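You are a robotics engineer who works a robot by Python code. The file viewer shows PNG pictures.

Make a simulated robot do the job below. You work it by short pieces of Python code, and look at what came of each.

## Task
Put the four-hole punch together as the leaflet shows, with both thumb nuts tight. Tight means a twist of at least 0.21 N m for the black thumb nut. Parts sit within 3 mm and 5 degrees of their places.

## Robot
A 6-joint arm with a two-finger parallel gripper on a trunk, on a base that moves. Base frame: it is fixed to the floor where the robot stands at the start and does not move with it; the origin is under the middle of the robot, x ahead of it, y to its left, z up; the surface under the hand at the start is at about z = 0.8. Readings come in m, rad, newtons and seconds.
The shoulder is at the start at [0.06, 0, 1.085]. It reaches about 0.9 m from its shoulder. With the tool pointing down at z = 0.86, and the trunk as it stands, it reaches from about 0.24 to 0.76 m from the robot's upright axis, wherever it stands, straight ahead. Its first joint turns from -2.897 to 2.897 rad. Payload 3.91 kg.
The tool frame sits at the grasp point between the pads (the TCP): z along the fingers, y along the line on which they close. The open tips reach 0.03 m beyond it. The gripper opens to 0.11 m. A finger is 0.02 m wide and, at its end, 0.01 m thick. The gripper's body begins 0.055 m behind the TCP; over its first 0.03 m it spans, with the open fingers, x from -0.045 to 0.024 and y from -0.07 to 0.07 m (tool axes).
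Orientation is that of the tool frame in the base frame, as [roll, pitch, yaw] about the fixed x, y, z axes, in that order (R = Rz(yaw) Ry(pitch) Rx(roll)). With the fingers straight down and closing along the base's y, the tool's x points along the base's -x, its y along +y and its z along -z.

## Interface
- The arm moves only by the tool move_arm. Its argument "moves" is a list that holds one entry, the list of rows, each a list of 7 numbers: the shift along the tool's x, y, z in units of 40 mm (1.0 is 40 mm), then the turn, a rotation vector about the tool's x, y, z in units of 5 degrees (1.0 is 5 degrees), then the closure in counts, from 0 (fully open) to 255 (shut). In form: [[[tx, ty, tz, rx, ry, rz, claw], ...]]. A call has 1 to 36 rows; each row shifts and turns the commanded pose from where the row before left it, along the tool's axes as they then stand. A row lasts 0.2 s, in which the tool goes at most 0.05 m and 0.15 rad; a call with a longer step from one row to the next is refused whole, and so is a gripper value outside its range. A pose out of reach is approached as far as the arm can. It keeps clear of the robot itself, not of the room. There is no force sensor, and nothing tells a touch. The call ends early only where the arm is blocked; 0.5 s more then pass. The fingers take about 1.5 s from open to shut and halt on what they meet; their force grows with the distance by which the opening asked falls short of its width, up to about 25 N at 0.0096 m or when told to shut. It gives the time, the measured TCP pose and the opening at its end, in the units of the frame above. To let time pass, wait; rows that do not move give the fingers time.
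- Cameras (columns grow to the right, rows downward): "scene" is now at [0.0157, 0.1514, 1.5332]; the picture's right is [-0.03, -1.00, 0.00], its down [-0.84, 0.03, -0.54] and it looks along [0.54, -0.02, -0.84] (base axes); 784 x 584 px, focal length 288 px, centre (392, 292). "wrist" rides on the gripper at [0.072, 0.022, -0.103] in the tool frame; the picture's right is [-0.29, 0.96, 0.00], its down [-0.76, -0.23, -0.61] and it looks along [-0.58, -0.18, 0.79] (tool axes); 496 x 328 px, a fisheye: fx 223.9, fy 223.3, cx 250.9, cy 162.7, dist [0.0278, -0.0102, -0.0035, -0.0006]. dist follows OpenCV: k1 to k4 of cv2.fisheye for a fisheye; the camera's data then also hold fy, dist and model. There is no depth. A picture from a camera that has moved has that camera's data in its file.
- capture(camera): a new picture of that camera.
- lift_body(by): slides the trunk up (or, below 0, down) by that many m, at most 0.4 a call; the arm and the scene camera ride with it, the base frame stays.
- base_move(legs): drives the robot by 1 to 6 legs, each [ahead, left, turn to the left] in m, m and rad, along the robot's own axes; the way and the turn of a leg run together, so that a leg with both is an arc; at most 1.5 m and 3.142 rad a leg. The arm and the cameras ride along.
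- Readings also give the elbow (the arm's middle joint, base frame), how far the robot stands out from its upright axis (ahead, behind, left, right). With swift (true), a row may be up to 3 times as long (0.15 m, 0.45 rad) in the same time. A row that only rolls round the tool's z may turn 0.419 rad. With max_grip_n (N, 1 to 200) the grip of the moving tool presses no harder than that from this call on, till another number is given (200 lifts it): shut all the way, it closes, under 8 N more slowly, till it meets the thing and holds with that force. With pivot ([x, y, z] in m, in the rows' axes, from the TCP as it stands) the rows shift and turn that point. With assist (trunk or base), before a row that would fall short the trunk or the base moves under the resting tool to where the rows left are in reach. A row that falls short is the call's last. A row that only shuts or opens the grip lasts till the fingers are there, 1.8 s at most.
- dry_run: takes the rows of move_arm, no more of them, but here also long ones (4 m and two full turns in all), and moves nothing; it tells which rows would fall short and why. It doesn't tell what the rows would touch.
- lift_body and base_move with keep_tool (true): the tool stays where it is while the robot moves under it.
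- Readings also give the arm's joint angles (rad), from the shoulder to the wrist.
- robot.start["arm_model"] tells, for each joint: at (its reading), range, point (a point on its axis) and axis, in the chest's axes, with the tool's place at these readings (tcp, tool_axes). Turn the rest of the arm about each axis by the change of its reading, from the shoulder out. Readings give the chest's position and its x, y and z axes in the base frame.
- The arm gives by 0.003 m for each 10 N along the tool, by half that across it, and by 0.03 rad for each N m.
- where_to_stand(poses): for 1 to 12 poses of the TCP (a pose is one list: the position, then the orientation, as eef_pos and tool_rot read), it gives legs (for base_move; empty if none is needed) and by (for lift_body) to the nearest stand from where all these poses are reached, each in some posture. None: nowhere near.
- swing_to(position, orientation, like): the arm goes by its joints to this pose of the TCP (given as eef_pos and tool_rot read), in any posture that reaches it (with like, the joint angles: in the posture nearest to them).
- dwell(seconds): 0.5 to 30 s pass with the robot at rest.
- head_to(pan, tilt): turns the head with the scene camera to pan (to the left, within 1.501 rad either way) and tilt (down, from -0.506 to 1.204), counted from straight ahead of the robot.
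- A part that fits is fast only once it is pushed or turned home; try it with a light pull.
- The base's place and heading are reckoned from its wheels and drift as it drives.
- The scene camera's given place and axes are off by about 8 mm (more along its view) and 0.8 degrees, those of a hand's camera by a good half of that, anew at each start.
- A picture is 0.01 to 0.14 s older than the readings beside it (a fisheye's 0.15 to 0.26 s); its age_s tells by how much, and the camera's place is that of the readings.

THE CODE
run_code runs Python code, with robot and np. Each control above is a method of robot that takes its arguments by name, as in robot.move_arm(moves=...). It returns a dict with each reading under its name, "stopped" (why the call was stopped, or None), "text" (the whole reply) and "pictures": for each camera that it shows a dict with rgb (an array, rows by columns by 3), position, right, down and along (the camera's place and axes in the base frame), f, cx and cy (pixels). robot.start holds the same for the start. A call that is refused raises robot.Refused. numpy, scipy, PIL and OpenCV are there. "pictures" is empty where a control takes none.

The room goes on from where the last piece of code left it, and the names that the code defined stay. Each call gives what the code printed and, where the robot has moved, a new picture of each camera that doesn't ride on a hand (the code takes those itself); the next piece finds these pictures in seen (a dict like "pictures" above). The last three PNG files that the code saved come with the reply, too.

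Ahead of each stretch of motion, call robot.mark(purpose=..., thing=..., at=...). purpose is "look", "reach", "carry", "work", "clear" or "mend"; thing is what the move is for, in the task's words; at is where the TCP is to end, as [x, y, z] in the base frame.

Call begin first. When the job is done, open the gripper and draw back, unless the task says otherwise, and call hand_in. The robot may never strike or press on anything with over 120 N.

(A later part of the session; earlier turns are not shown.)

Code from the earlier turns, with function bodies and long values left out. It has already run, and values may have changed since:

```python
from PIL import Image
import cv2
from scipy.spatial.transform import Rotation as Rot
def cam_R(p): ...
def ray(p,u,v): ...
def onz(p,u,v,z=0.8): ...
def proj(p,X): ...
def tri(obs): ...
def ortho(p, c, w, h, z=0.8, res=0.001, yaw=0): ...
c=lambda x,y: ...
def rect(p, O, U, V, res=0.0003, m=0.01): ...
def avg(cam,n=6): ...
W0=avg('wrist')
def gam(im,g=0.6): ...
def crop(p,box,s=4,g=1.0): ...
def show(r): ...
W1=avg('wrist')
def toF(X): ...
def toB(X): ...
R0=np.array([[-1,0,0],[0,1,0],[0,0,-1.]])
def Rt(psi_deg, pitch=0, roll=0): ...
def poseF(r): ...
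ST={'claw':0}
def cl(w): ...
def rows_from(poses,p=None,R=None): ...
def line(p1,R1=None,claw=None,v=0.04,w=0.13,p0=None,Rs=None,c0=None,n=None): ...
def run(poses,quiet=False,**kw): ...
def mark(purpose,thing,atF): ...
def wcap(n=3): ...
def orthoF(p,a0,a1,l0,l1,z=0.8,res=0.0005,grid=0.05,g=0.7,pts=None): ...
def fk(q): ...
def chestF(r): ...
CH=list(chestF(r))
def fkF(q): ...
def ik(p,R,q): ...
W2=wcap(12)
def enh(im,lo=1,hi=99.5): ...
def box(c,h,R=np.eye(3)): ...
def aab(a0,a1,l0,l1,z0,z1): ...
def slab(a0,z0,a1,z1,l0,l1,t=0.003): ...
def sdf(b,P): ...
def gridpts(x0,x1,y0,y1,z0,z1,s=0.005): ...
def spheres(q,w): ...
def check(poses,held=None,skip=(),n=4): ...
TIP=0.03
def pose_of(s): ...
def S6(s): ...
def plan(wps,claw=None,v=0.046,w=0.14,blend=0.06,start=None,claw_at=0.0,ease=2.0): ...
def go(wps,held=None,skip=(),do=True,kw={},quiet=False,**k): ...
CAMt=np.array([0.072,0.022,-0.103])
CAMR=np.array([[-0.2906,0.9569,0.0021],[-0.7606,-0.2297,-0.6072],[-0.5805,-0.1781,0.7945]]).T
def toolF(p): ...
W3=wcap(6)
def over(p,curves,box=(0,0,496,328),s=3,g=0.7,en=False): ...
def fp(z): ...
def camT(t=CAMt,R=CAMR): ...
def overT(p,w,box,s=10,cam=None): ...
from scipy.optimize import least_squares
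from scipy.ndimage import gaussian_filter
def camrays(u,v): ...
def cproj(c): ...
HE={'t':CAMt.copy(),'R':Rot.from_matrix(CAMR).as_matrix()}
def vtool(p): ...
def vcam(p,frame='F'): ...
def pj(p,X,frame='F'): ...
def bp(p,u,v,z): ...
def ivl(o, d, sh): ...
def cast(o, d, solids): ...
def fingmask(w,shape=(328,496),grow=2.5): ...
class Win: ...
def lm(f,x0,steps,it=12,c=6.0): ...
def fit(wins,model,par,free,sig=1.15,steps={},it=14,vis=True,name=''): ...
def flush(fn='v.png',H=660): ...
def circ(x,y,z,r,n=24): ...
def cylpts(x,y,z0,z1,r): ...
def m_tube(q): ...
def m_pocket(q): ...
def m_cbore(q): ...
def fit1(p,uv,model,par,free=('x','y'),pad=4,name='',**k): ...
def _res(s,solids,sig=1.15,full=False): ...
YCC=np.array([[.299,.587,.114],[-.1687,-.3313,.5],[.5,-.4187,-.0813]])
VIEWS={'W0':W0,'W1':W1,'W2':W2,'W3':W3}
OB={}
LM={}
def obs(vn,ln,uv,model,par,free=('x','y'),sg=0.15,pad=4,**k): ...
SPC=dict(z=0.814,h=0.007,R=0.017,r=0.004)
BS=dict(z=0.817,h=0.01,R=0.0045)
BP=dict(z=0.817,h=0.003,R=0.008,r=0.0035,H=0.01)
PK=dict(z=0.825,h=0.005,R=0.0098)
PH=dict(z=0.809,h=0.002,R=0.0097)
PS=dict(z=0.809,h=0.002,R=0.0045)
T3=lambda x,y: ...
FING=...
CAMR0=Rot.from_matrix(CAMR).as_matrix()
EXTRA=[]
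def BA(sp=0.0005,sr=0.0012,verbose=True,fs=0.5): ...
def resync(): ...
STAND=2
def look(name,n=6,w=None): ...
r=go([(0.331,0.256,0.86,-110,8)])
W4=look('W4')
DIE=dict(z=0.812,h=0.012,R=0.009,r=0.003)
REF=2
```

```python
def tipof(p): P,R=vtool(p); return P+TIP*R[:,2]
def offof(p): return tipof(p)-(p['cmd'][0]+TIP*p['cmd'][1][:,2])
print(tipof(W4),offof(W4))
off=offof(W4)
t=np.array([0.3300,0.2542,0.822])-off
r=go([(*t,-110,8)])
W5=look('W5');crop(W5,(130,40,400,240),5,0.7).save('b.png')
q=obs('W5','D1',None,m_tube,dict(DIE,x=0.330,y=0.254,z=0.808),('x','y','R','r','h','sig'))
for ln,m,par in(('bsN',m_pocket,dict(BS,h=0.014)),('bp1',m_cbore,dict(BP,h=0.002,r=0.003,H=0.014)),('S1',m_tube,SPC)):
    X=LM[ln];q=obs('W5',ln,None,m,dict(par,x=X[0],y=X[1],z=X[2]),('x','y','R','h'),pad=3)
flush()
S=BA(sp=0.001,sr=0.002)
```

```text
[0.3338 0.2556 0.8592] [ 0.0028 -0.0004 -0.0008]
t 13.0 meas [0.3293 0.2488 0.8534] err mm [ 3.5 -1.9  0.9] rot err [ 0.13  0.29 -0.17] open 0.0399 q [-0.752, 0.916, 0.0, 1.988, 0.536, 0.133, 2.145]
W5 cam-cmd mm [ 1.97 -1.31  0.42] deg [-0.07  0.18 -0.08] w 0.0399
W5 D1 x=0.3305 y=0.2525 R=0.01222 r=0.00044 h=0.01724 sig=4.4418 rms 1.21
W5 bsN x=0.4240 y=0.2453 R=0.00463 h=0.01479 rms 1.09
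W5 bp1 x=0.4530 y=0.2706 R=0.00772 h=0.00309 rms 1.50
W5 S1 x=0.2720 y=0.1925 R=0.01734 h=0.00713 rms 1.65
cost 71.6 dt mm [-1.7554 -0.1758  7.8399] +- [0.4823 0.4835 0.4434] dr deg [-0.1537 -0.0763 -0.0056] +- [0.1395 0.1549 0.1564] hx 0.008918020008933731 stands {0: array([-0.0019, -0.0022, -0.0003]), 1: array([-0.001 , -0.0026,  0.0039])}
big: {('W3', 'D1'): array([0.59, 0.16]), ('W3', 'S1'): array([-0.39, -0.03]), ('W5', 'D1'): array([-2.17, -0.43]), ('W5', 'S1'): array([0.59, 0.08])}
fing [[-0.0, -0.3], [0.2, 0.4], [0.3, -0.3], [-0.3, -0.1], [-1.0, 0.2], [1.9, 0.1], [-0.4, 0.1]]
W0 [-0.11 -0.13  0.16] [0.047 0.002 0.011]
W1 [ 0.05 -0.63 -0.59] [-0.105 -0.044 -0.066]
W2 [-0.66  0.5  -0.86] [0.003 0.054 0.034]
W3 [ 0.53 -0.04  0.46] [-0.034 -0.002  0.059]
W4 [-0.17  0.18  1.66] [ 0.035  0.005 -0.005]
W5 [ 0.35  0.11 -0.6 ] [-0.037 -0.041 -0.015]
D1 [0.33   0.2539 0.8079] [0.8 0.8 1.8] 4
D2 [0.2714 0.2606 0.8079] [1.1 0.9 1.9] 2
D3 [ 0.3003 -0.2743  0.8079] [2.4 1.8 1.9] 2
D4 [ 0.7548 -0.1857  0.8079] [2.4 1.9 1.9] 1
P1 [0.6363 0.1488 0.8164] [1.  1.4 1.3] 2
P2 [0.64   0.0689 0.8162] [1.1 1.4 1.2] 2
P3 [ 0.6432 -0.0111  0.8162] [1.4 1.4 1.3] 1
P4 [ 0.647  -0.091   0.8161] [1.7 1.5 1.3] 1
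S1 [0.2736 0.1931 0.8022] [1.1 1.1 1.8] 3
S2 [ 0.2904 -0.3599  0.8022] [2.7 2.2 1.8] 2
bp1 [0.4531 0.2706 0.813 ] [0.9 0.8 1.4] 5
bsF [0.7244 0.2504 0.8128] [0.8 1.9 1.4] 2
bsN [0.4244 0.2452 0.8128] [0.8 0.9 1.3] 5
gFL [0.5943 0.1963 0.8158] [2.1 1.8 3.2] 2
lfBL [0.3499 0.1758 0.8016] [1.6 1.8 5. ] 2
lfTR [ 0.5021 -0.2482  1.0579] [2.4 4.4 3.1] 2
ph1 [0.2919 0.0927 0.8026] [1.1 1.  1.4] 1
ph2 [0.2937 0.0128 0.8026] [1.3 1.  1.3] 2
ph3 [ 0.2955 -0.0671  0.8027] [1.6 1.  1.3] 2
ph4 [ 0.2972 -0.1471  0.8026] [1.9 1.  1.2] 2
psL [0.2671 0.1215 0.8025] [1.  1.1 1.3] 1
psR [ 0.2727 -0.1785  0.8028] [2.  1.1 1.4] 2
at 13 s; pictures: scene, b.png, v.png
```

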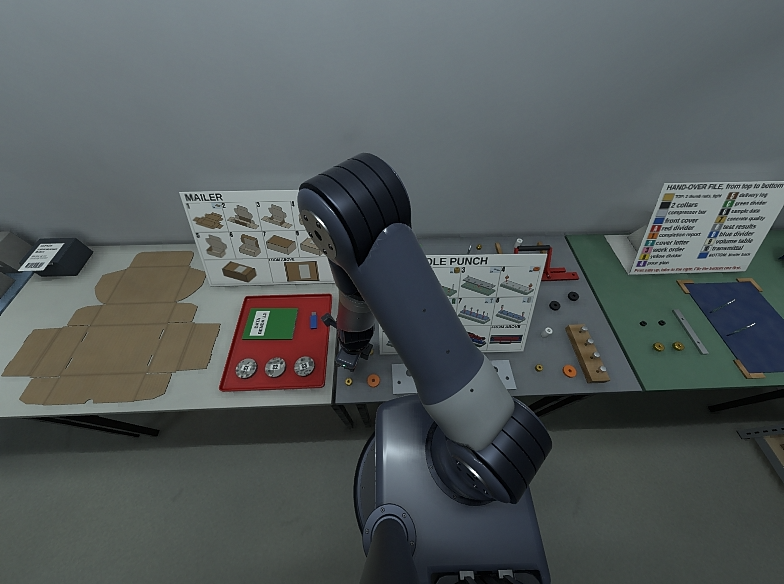

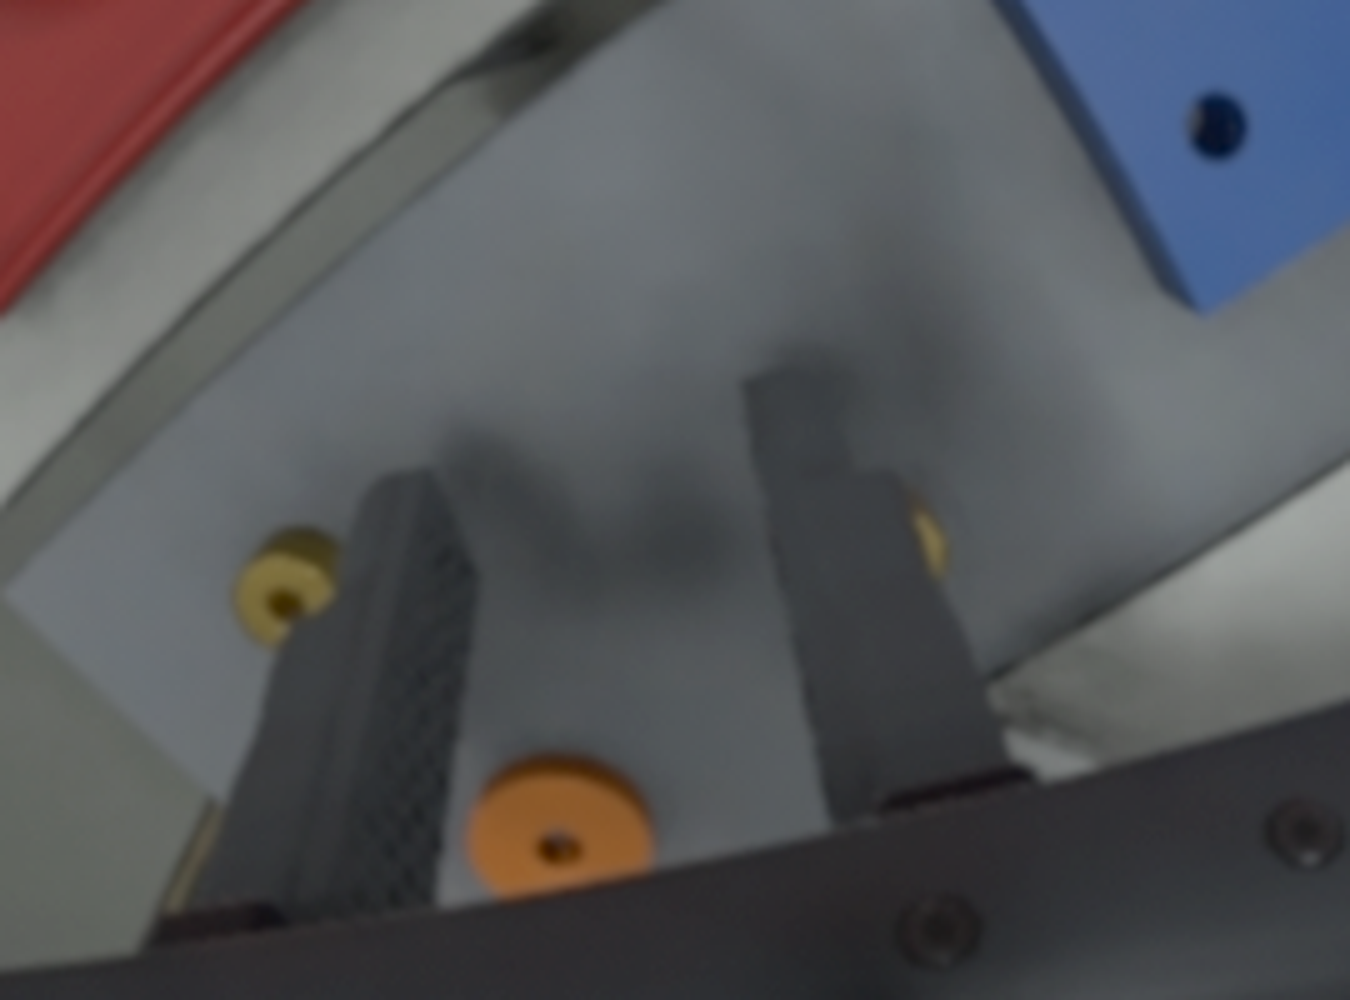

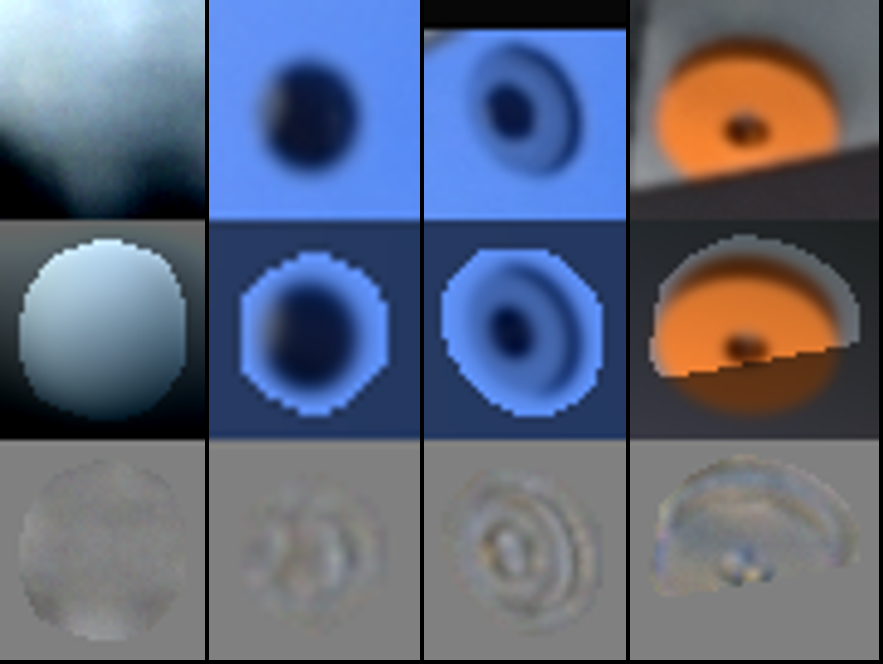

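```python
del OB[('W5','D1')]
print(r['text'])
W5b=look('W5b');S5=avg('scene')
enh(crop(W5b,(170,90,360,230),8,0.7)).save('b.png')
crop(S5,(320,320,430,410),12,0.7).save('a.png')
print(np.abs(W5b['rgb'].astype(float)-W5['rgb']).max())
for z in (0.806,0.812,0.818): print(bp(W5,130+930/5,40+540/5,z))
```

```text
time_s: 13.0
eef_pos: [0.2702, 0.3539, 0.8534]
tool_rot: [-3.136, -0.14, 1.593]
opening: 0.0399
joint angles: [-0.752, 0.916, 0.0, 1.988, 0.536, 0.133, 2.145]
elbow: [0.2472, 0.2807, 1.3905]
joints allow a turn about the tool's z of: [0.873, -5.236]
trunk travel left (down, up): [-0.585, 0.005]
robot x, y, heading: [0.0795, 0.0127, 0.375]
stands out: [0.367, 0.296, 0.316, 0.296]
chest position: [0.0774, 0.0168, 1.1457]
chest axes: [[0.9308, 0.3654, -0.0005], [-0.3654, 0.9308, -0.0012], [0.0, 0.0013, 1.0]]
head pan, tilt: [-0.03, 0.998]
W5b cam-cmd mm [ 1.97 -1.31  0.42] deg [-0.07  0.18 -0.08] w 0.0399
7.0
[0.3593 0.2111 0.806 ]
[0.3596 0.2145 0.812 ]
[0.36   0.2178 0.818 ]
at 13 s; pictures: b.png, a.png
```

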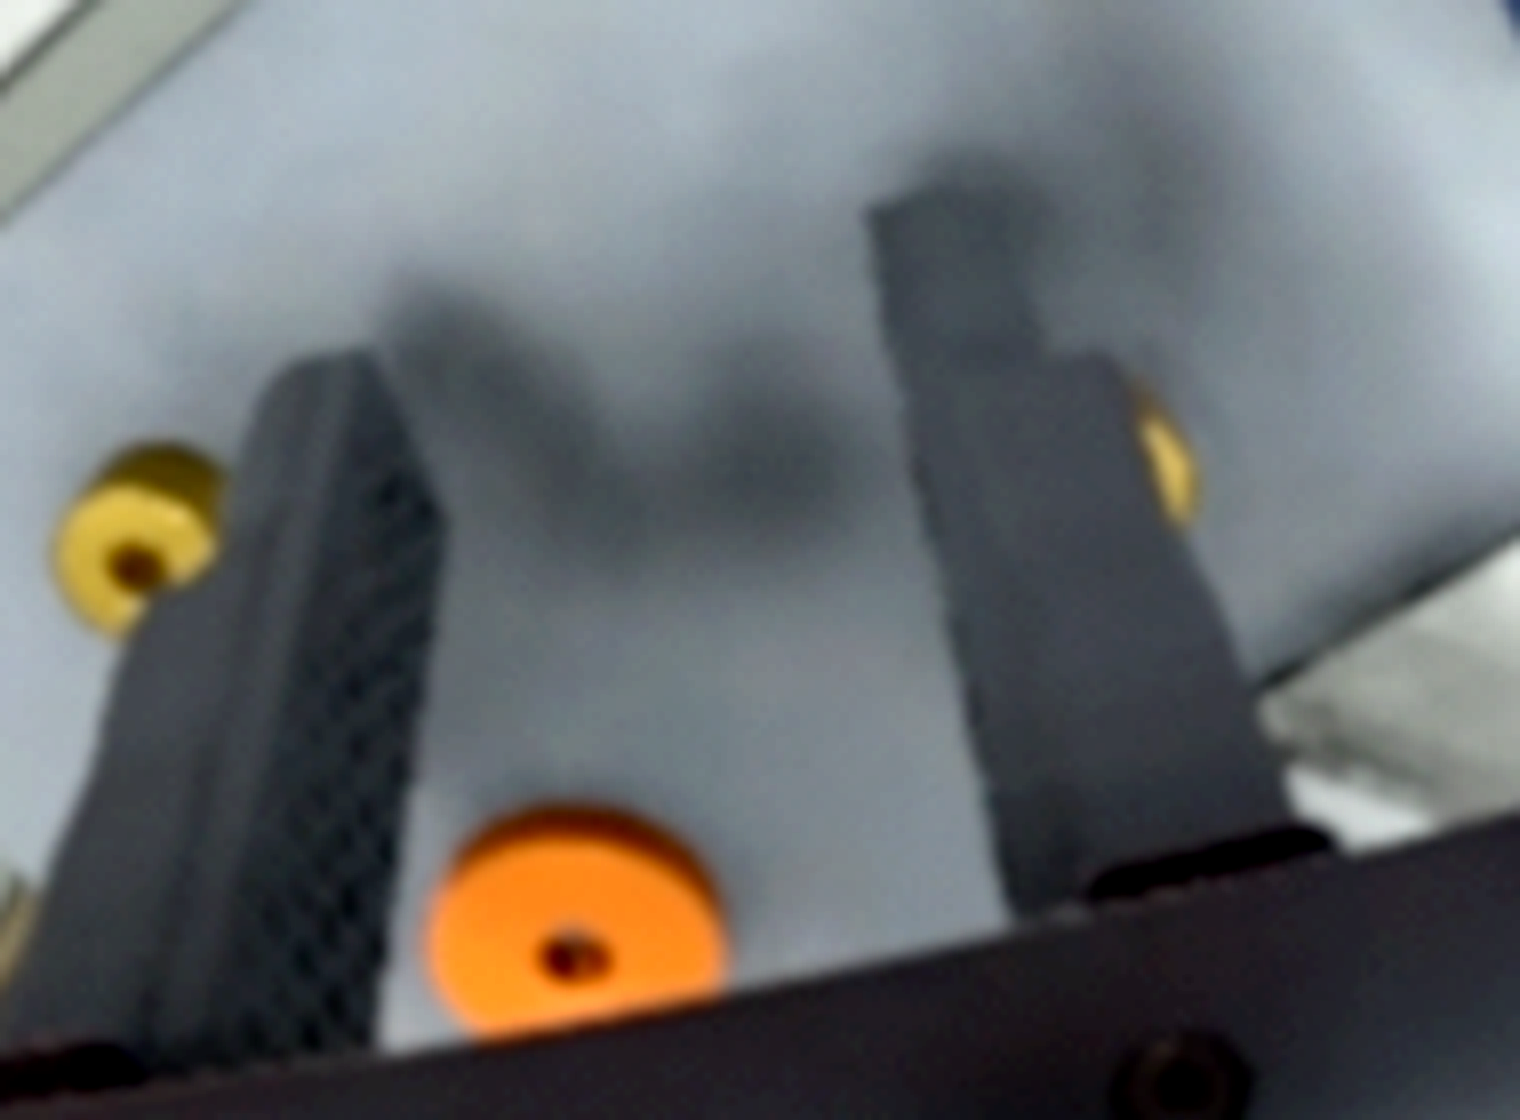

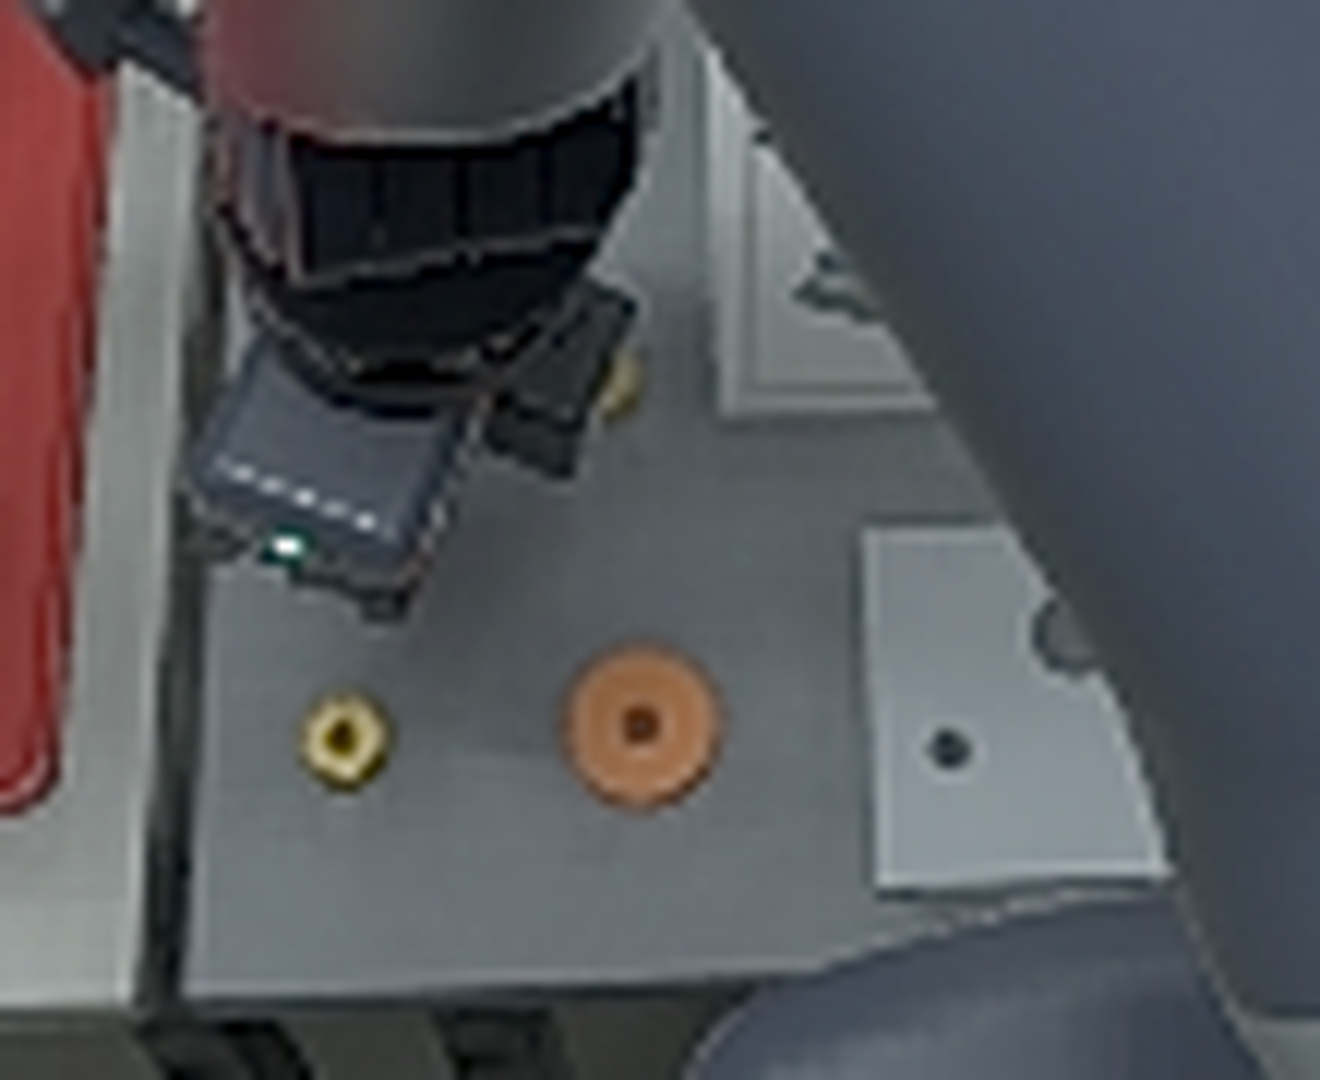

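```python
import inspect
def BA(sp=0.001,sr=0.0018,verbose=True,fs=0.5,only=None):
    vs=[v for v in VIEWS if any(k[0]==v for k in OB)];ls=sorted({k[1] for k in OB});sts=sorted({VIEWS[v]['stand'] for v in vs}-{REF})
    raw=[toolF(VIEWS[v]) for v in vs];rawP=np.array([a for a,_ in raw]);rawQ=np.array([a for _,a in raw])
    nv,nl,ns=len(vs),len(ls),len(sts)
    keys=list(OB);iv=np.array([vs.index(k[0]) for k in keys]);il=np.array([ls.index(k[1]) for k in keys]);O=np.array([OB[k] for k in keys])
    si=np.array([sts.index(VIEWS[v]['stand']) if VIEWS[v]['stand']!=REF else ns for v in vs])
    prs=[]
    for i in range(nv-1):
        a,b=VIEWS[vs[i]],VIEWS[vs[i+1]]
        if 'cmd' in a and 'cmd' in b and a['stand']==b['stand'] and not a.get('touch') and not b.get('touch') and not b.get('newchain'):
            d=np.linalg.norm(a['cmd'][0]-b['cmd'][0])+0.1*np.linalg.norm(Rot.from_matrix(a['cmd'][1].T@b['cmd'][1]).as_rotvec())
            e=lambda p,k:np.r_[raw[k][0]-p['cmd'][0],Rot.from_matrix(raw[k][1]@p['cmd'][1].T).as_rotvec()]
            prs.append((i,e(b,i+1)-e(a,i),np.r_[[0.0003+0.003*d]*3,[0.001+0.006*d]*3]))
    Fa=np.array(FING);z0=np.array([LM[l][2] for l in ls])
    def unpack(x):
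        t=CAMt+x[:3];R=Rot.from_rotvec(x[3:6]).as_matrix()@CAMR0;hx=x[6];i=7
        V=x[i:i+6*nv].reshape(-1,6);i+=6*nv;L=x[i:i+3*nl].reshape(-1,3);i+=3*nl;S=x[i:].reshape(-1,3)
        Sv=np.vstack([S,np.zeros(3)])[si];Rz=Rot.from_rotvec(Sv*[0,0,1]).as_matrix()
        P=np.einsum('nij,nj->ni',Rz,rawP+V[:,:3])+Sv*[1,1,0];Q=Rz@Rot.from_rotvec(V[:,3:]).as_matrix()@rawQ
        return t,R,hx,V,L,S,P,Q
    def f(x,det=False):
        t,R,hx,V,L,S,P,Q=unpack(x)
        e=cproj(np.einsum('ni,nij->nj',L[il]-(P+Q@t)[iv],(Q@R)[iv]))-O[:,:2]
        ef=cproj((np.c_[Fa[:,1]*hx,Fa[:,2]*Fa[:,0]/2,np.full(len(Fa),0.03)]-t)@R)-Fa[:,3:]
        if det: return e,ef
        r=[(e/O[:,2:]).ravel(),ef.ravel()/fs,x[:3]/0.005,x[3:6]/0.006,[(hx-0.0095)/0.001],(V/[sp,sp,sp,sr,sr,sr]).ravel(),(S/[0.004,0.004,0.01]).ravel(),(L[:,2]-z0)/0.02]
        r+=[(d+V[i+1]-V[i])/s for i,d,s in prs]
        Ld=dict(zip(ls,L))
        for fn in EXTRA: r.append(np.atleast_1d(fn(Ld)))
        return np.concatenate(r)
    x0=np.r_[HE['t']-CAMt,Rot.from_matrix(HE['R']@CAMR0.T).as_rotvec(),0.009,np.concatenate([VIEWS[v].get('V',np.zeros(6)) for v in vs]),np.array([LM[l] for l in ls]).ravel(),np.array([STO.get(s,np.zeros(3)) for s in sts]).ravel()]
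    s=least_squares(f,x0,x_scale=1e-3,loss='soft_l1',f_scale=2.0,max_nfev=40,ftol=1e-5)
    t,R,hx,V,L,S,P,Q=unpack(s.x);sd=np.sqrt(np.diag(np.linalg.inv(s.jac.T@s.jac)))
    HE['t'],HE['R']=t,R;STO.update(zip(sts,S))
    for j,v in enumerate(vs): VIEWS[v]['tool']=(P[j],Q[j]);VIEWS[v]['V']=V[j]
    for l,X in zip(ls,L): LM[l]=X
    print('cost',round(s.cost,1),'dt mm',(s.x[:3]*1000).round(2),'+-',(sd[:3]*1000).round(2),'dr deg',np.degrees(s.x[3:6]).round(3),'+-',np.degrees(sd[3:6]).round(3),'hx %.4f'%hx,'stands',dict(zip(sts,S)))
    e,ef=f(s.x,True)
    print('big:',{k:np.round(ee,2) for k,ee in zip(keys,e) if np.abs(ee).max()>2.5*OB[k][2]})
    if verbose:
        for j,v in list(enumerate(vs))[-5:]:
            p=VIEWS[v];print(v,np.round(V[j,:3]*1000,2),np.round(np.degrees(V[j,3:]),3),('tip-cmd',np.round(offof(p)*1000,2),np.round(Rot.from_matrix(Q[j]@p['cmd'][1].T).as_rotvec(degrees=True),2)) if 'cmd' in p else '')
        for j,l in enumerate(ls):
            if only is None or l in only: print(l,L[j],np.round(sd[7+6*nv+3*j:10+6*nv+3*j]*1000,1),sum(k[1]==l for k in OB))
STO={}
def obsL(vn,ln,m,par,free=('x','y'),**k):
    X=LM[ln]; return obs(vn,ln,None,m,dict(par,x=X[0],y=X[1],z=X[2]),free,**k)
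DIE.update(R=0.0088,r=0.0032)
q=obsL('W5','D2',m_tube,DIE,('x','y','R','h','r'),sg=0.25)
q=obsL('W4','D2',m_tube,DIE,sg=0.4);q=obsL('W4','D1',m_tube,DIE,sg=0.3)
BA(only=('D1','D2','S1','bsN','P1','P2','ph2'))
mark('reach','brass die',(0.271,0.261,0.836))
t=np.r_[LM['D2'][:2],0.824]-offof(W5)
wps=[(0.30,0.256,0.83,-100,4),(*t,-90,0)]
go(wps,do=False); r=go(wps)
W6=look('W6');enh(crop(W6,(130,40,430,240),5,0.7)).save('b.png');flush()
```

```text
W5 D2 x=0.2716 y=0.2612 R=0.00904 h=0.01152 r=0.00602 rms 1.57
W4 D2 x=0.2718 y=0.2606 rms 2.19
W4 D1 x=0.3300 y=0.2540 rms 4.99
cost 30.2 dt mm [-1.88 -0.18  7.81] +- [0.47 0.46 0.44] dr deg [-0.161 -0.033  0.01 ] +- [0.132 0.15  0.153] hx 0.0089 stands {0: array([-0.0021, -0.0019, -0.0007]), 1: array([-0.0013, -0.0024,  0.0035])}
big: {}
W1 [ 0.16 -0.61 -0.48] [-0.074 -0.05  -0.053] 
W2 [-0.65  0.45 -0.79] [0.008 0.037 0.02 ] 
W3 [0.39 0.   0.52] [-0.029 -0.01   0.051] 
W4 [-0.33  0.37  1.53] [ 0.047 -0.028 -0.059] ('tip-cmd', array([ 2.35, -0.31, -0.44]), array([-0.08,  0.21, -0.05]))
W5 [ 0.54 -0.11 -0.84] [-0.018  0.015  0.043] ('tip-cmd', array([ 2.41, -1.47, -0.43]), array([-0.09,  0.19, -0.04]))
D1 [0.3292 0.2543 0.806 ] [0.8 0.8 1.6] 3
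D2 [0.2707 0.2607 0.8061] [1.1 0.8 1.6] 3
P1 [0.6361 0.1488 0.8164] [1.  1.3 1.2] 2
P2 [0.6397 0.0688 0.8162] [1.1 1.3 1.2] 2
S1 [0.2736 0.1932 0.802 ] [1.  1.  1.6] 3
bsN [0.4241 0.2455 0.8135] [0.8 0.8 1.2] 5
ph2 [0.2933 0.0132 0.8026] [1.2 0.9 1.3] 2
rows 5 ik err 0.0000 limit margin [1.91 1.14 0.66 2.43 1.77 0.48] |  body/leaflet 25@0, fing/tray 46@0, fing/leaflet 51@0, fing/foot 57@0
t 14.7 meas [0.268  0.264  0.8559] err mm [-0.3  1.8  1.5] rot err [0.34 0.03 0.07] open 0.0399 q [-0.951, 0.904, 0.0, 2.002, 0.023, 0.234, 2.499]
W6 cam-cmd mm [-0.56  0.8  -0.53] deg [ 0.15 -0.    0.08] w 0.0399
at 15 s; pictures: scene, b.png, v.png
```

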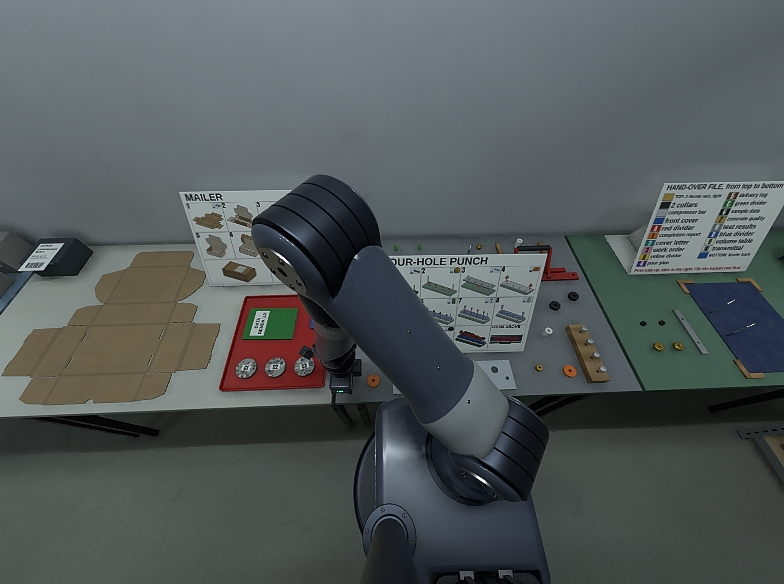

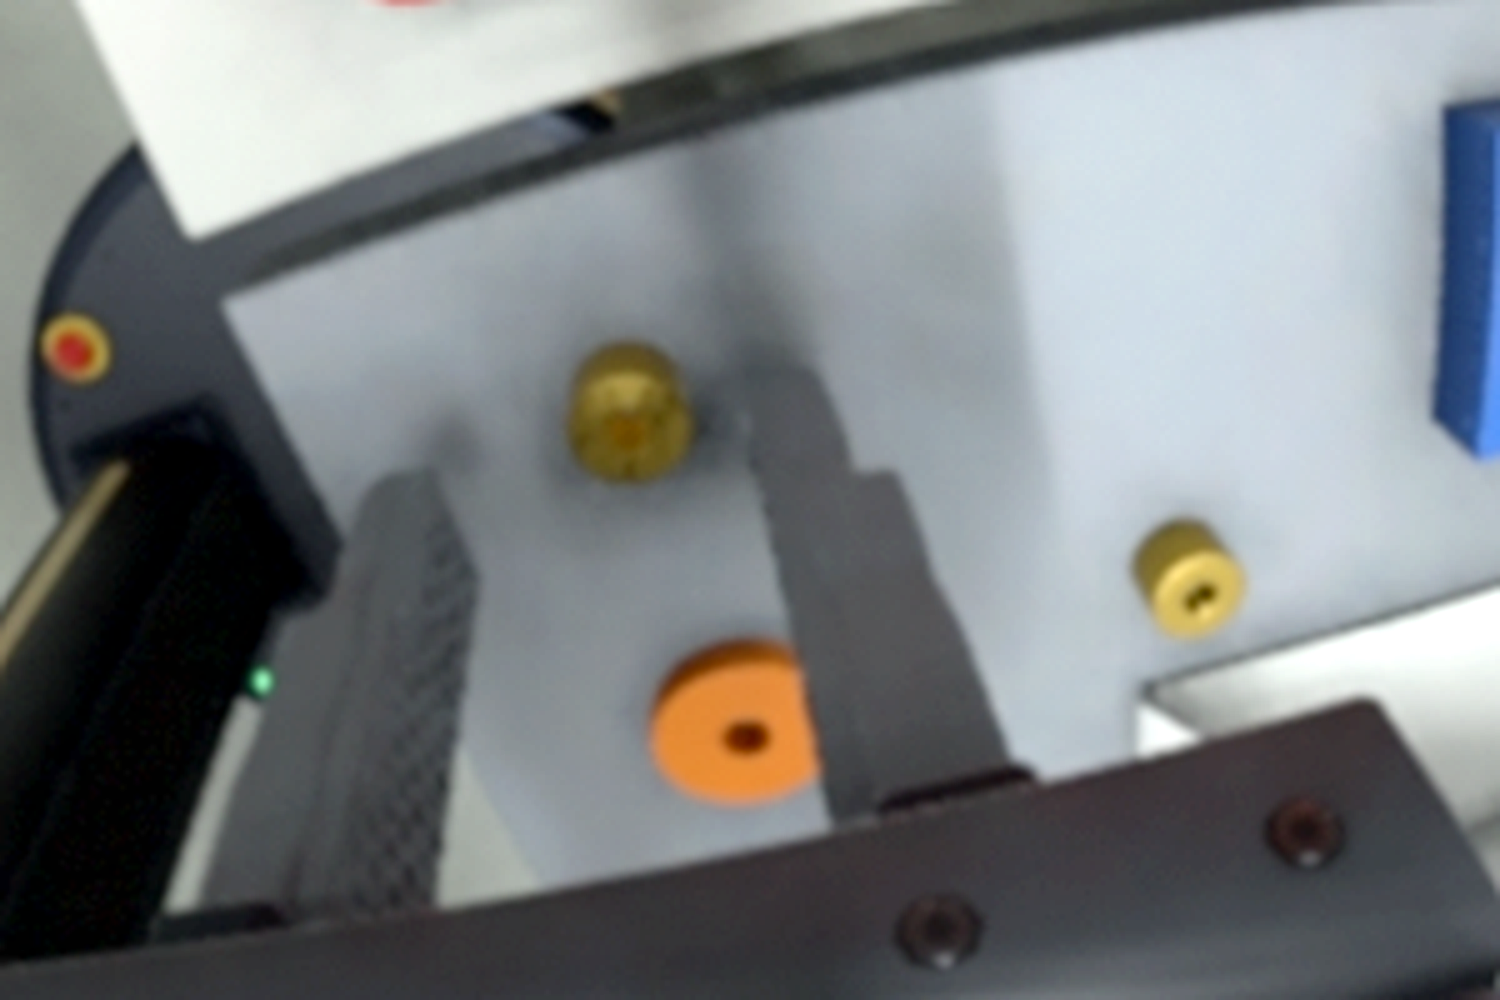

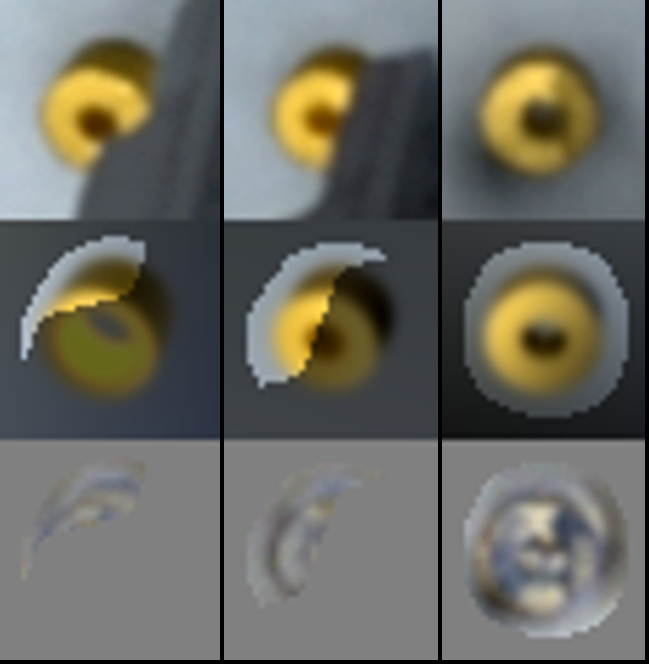

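```python
WT=[np.array([1.5,1,1.])]
def _res(s,solids,sig=1.15,full=False):
    o,R=vcam(s.p,s.frame); L,nx,ny=cast(o,s.d@R.T,solids)
    dn=lambda a:cv2.GaussianBlur(cv2.resize(a.astype(np.float32).reshape(s.H*s.ss,s.W*s.ss),(s.W,s.H),interpolation=cv2.INTER_AREA),(0,0),sig,borderType=cv2.BORDER_REPLICATE)
    B=[np.ones((s.H,s.W),np.float32)];reg=[1e-6]
    for l in np.unique(L):
        m=L==l;b=dn(m);B.append(b);reg.append(0.02)
        if np.abs(nx[m]).max()>0: B+=[dn(m*nx),dn(m*ny),dn(m*(nx*nx-ny*ny)),dn(m*2*nx*ny)];reg+=[0.15,0.15,0.4,0.4]
        else: B+=[b*s.x,b*s.y,b*s.x*s.x,b*s.y*s.y,b*s.x*s.y];reg+=[0.3,0.3,0.5,0.5,0.5]
    B=np.stack(B,-1).astype(float);B2=gaussian_filter(B,(0.9,0.9,0),mode='nearest')
    Y=s.im@YCC.T;out=np.zeros_like(Y);D=np.diag(np.array(reg)**2)
    for BB,ch in((B,[0]),(B2,[1,2])):
        A=BB[s.m]; out[...,ch]=BB@np.linalg.solve(A.T@A+D,A.T@Y[s.m][:,ch])
    if full: return out@np.linalg.inv(YCC).T
    return ((out-Y)[s.m]*WT[0]).ravel()
Win.res=_res
def fingmask(w,shape=(328,496),grow=2.5):
    m=np.zeros(shape,np.uint8)
    for sg in (1,-1):
        for bx in ((-0.009,0.009,w/2,w/2+0.0095,-0.055,0.03),(-0.009,0.009,w/2+0.004,w/2+0.0135,-0.055,0.010),(-0.009,0.009,w/2+0.004,w/2+0.0165,-0.055,-0.012)):
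            u=cproj((gridpts(*bx)*[1,sg,1]-HE['t'])@HE['R']); cv2.fillConvexPoly(m,cv2.convexHull(np.round(u*16).astype(np.int32)),1,shift=4)
    cv2.fillPoly(m,[np.array([[0,260],[105,236],[160,230],[220,221],[300,205],[405,179],[434,226],[496,328],[0,328]],np.int32)],1)
    from scipy.ndimage import distance_transform_edt as edt
    m=edt(m==0)>grow
    vv,uu=np.mgrid[:328,:496]; return m&(np.hypot(uu-250.9,vv-162.7)<243)
Image.fromarray((gam(W6['rgb'])*np.where(fingmask(0.0399,grow=0),1,0.6)[...,None]).astype(np.uint8)).resize((1488,984),Image.BICUBIC).save('a.png')
q=obsL('W6','D2',m_tube,DIE,('x','y','R','h','r'),sg=0.25)
q=obs('W6','D1b',(130+1194/5-.4,40+595/5-.4),m_tube,dict(DIE,z=0.806),('x','y','R','h','r'),sg=0.25)
q=obsL('W6','S1',m_tube,SPC,('x','y','R','h','r'))
q=obsL('W5','D2',m_tube,DIE,('x','y','R','h','r'),sg=0.25)
q=obsL('W6','bsN',m_pocket,dict(BS,h=0.016),('x','y','R'),sg=0.3)
flush()
EXTRA.append(lambda L:(L['D1b'][2]-L['D2'][2])/0.0005)
BA(only=('D1','D1b','D2','S1','bsN','P1','P2','ph2'))
enh(crop(W6,(380,10,496,170),8,0.7)).save('b.png')
```

```text
W6 D2 x=0.2708 y=0.2601 R=0.00888 h=0.01160 r=0.00365 rms 2.45
W6 D1b x=0.3575 y=0.2031 R=0.00926 h=0.01108 r=0.00286 rms 2.64
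W6 S1 x=0.2734 y=0.1917 R=0.01735 h=0.00759 r=0.00419 rms 0.97
W5 D2 x=0.2710 y=0.2606 R=0.00902 h=0.01109 r=0.00323 rms 1.44
W6 bsN x=0.4241 y=0.2456 R=0.00449 rms 1.25
cost 45.2 dt mm [-1.73 -0.31  7.67] +- [0.47 0.45 0.44] dr deg [-0.199 -0.044 -0.047] +- [0.129 0.15  0.151] hx 0.0089 stands {0: array([-0.0023, -0.0013, -0.0017]), 1: array([-0.0015, -0.0015,  0.002 ])}
big: {}
W2 [-0.58  0.49 -0.82] [0.012 0.032 0.018] 
W3 [ 0.25 -0.08 -0.24] [-0.034 -0.02   0.054] 
W4 [-0.69  0.56  2.19] [ 0.076 -0.054 -0.028] ('tip-cmd', array([ 2.  , -0.11,  0.22]), array([-0.05,  0.18, -0.02]))
W5 [ 0.06  0.07 -0.  ] [ 0.025 -0.019  0.098] ('tip-cmd', array([ 1.95, -1.26,  0.41]), array([-0.04,  0.16,  0.01]))
W6 [ 0.9  -0.45 -0.4 ] [-0.068  0.098 -0.044] ('tip-cmd', array([ 0.28,  0.39, -0.92]), array([0.09, 0.09, 0.04]))
D1 [0.3296 0.255  0.8091] [0.7 0.7 1.2] 3
D1b [0.3568 0.2059 0.8092] [0.8 1.1 1.3] 1
D2 [0.272  0.2614 0.8092] [0.8 0.7 1.2] 4
P1 [0.636  0.1491 0.8164] [0.9 1.3 1.2] 2
P2 [0.6396 0.0691 0.8162] [1.  1.3 1.2] 2
S1 [0.2747 0.1948 0.8053] [0.8 0.9 1.1] 4
bsN [0.4239 0.2458 0.8141] [0.7 0.8 1.1] 6
ph2 [0.2931 0.0138 0.8029] [1.2 0.9 1.2] 2
at 15 s; pictures: a.png, v.png, b.png
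```

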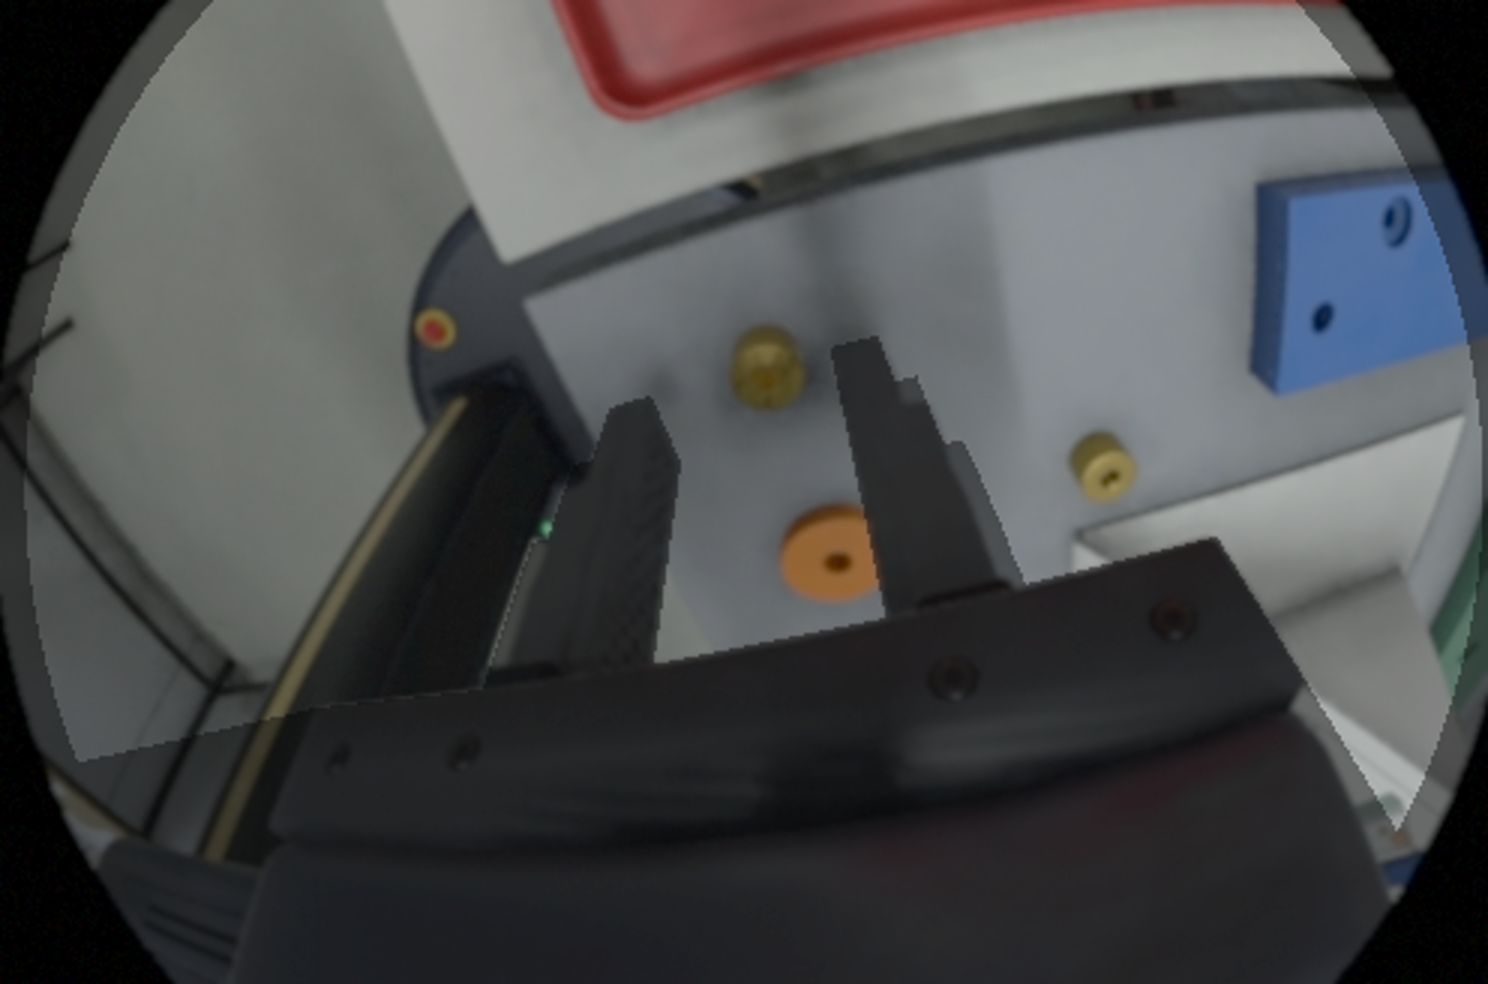

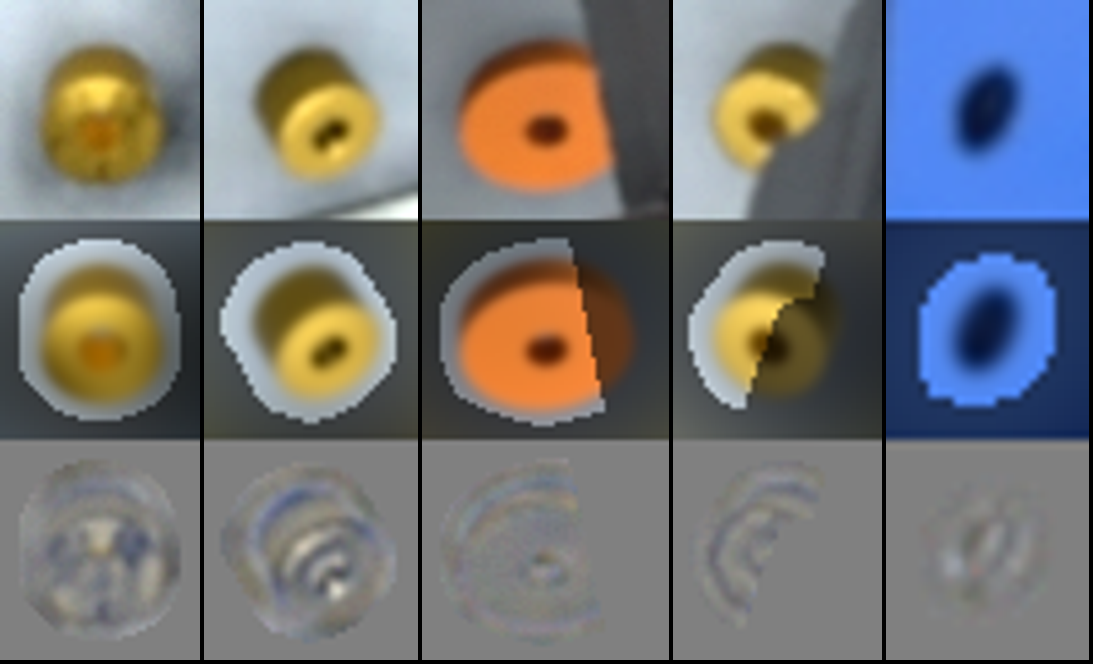

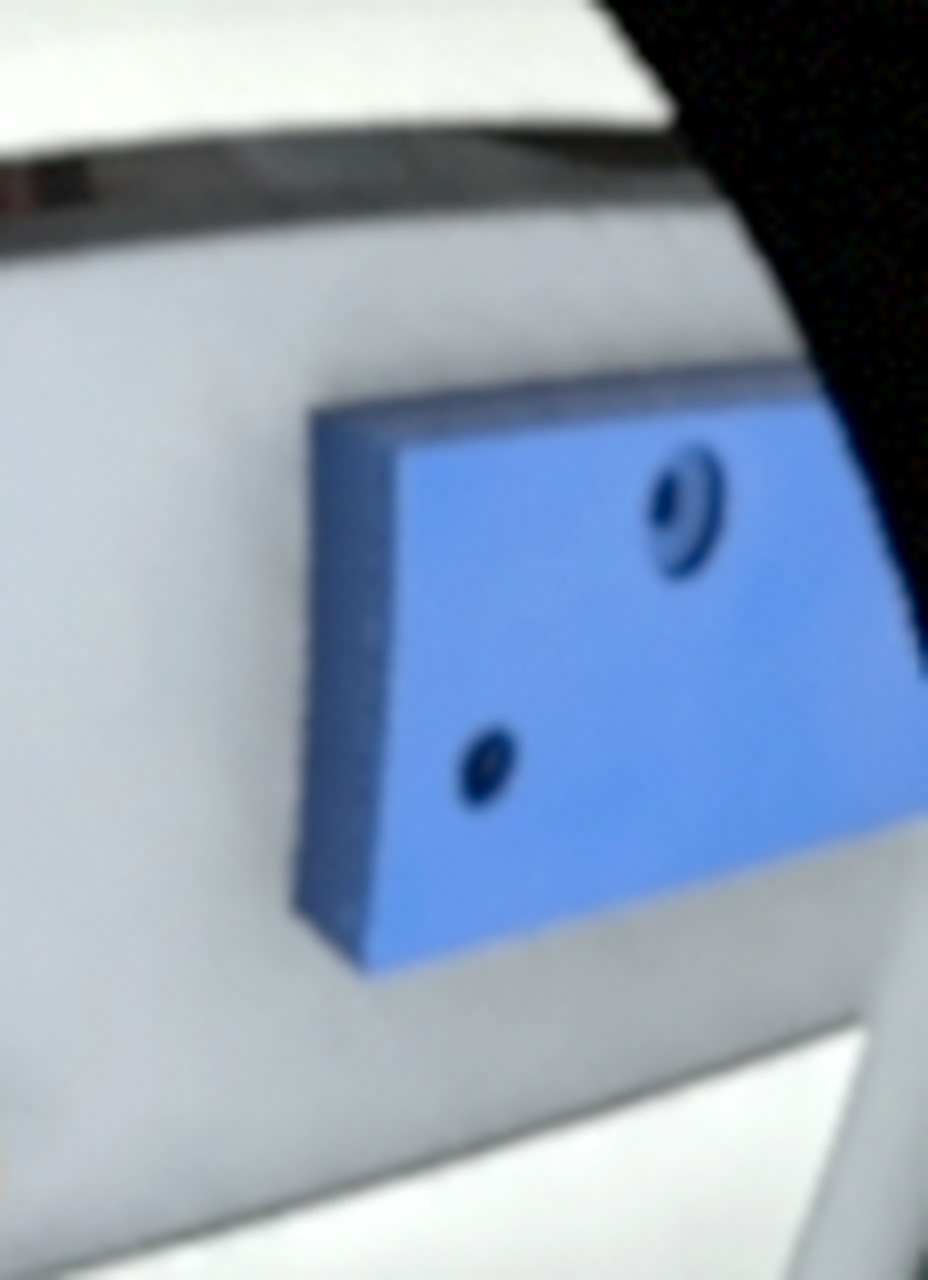

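```python
def m_blue_end(q):
    R=Rot.from_euler('z',q['yaw']).as_matrix()
    return [(('b',-q['e'],0.4,-q['w1'],q['w2'],-q['H'],0),[('c',0,0,-1,1,0.0045),('c',q['dx'],q['dy'],-0.003,1,0.0078),('c',q['dx'],q['dy'],-1,1,0.0033)],np.array([q['x'],q['y'],q['z']]),R)]
X=LM['bsN'];par=dict(x=X[0],y=X[1],z=X[2],yaw=np.arctan2(*(LM['bsF']-X)[[1,0]]),e=0.015,w1=0.025,w2=0.035,H=0.016,dx=0.03,dy=0.024)
pts=X+gridpts(-0.016,0.04,-0.026,0.036,-0.016,0,0.02)
q=fit([Win(W6,pts,pad=3,ss=3),Win(W5,pts,pad=3,ss=3)],m_blue_end,par,['x','y','e','w1','w2','H','dx','dy'],name='blue');flush()
DIE.update(h=0.0113,R=0.0087)
print(tipof(W6))
t=np.r_[LM['D2'][:2],LM['D2'][2]-0.005]-offof(W6)
poses,s=plan([(*t,-90,0)],v=0.012)
poses+=[(poses[-1][0],poses[-1][1],255)]
r=run(poses,max_grip_n=14);ST['s']=s
W7=look('W7');enh(crop(W7,(180,80,330,200),10,0.7)).save('b.png')
```

```text
blue x=0.4239 y=0.2458 e=0.01484 w1=0.02224 w2=0.03560 H=0.01498 dx=0.02902 dy=0.02487 rms 1.38
[0.2686 0.2625 0.8235]
t 17.1 meas [0.2711 0.2628 0.8347] err mm [-0.7  1.8 -0.4] rot err [-0.11  0.32 -0.16] open 0.0159 q [-0.941, 0.969, 0.0, 1.979, 0.019, 0.197, 2.494]
W7 cam-cmd mm [-0.87  0.03 -1.  ] deg [-0.19  0.2  -0.04] w 0.0159
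at 17 s; pictures: scene, v.png, b.png
```

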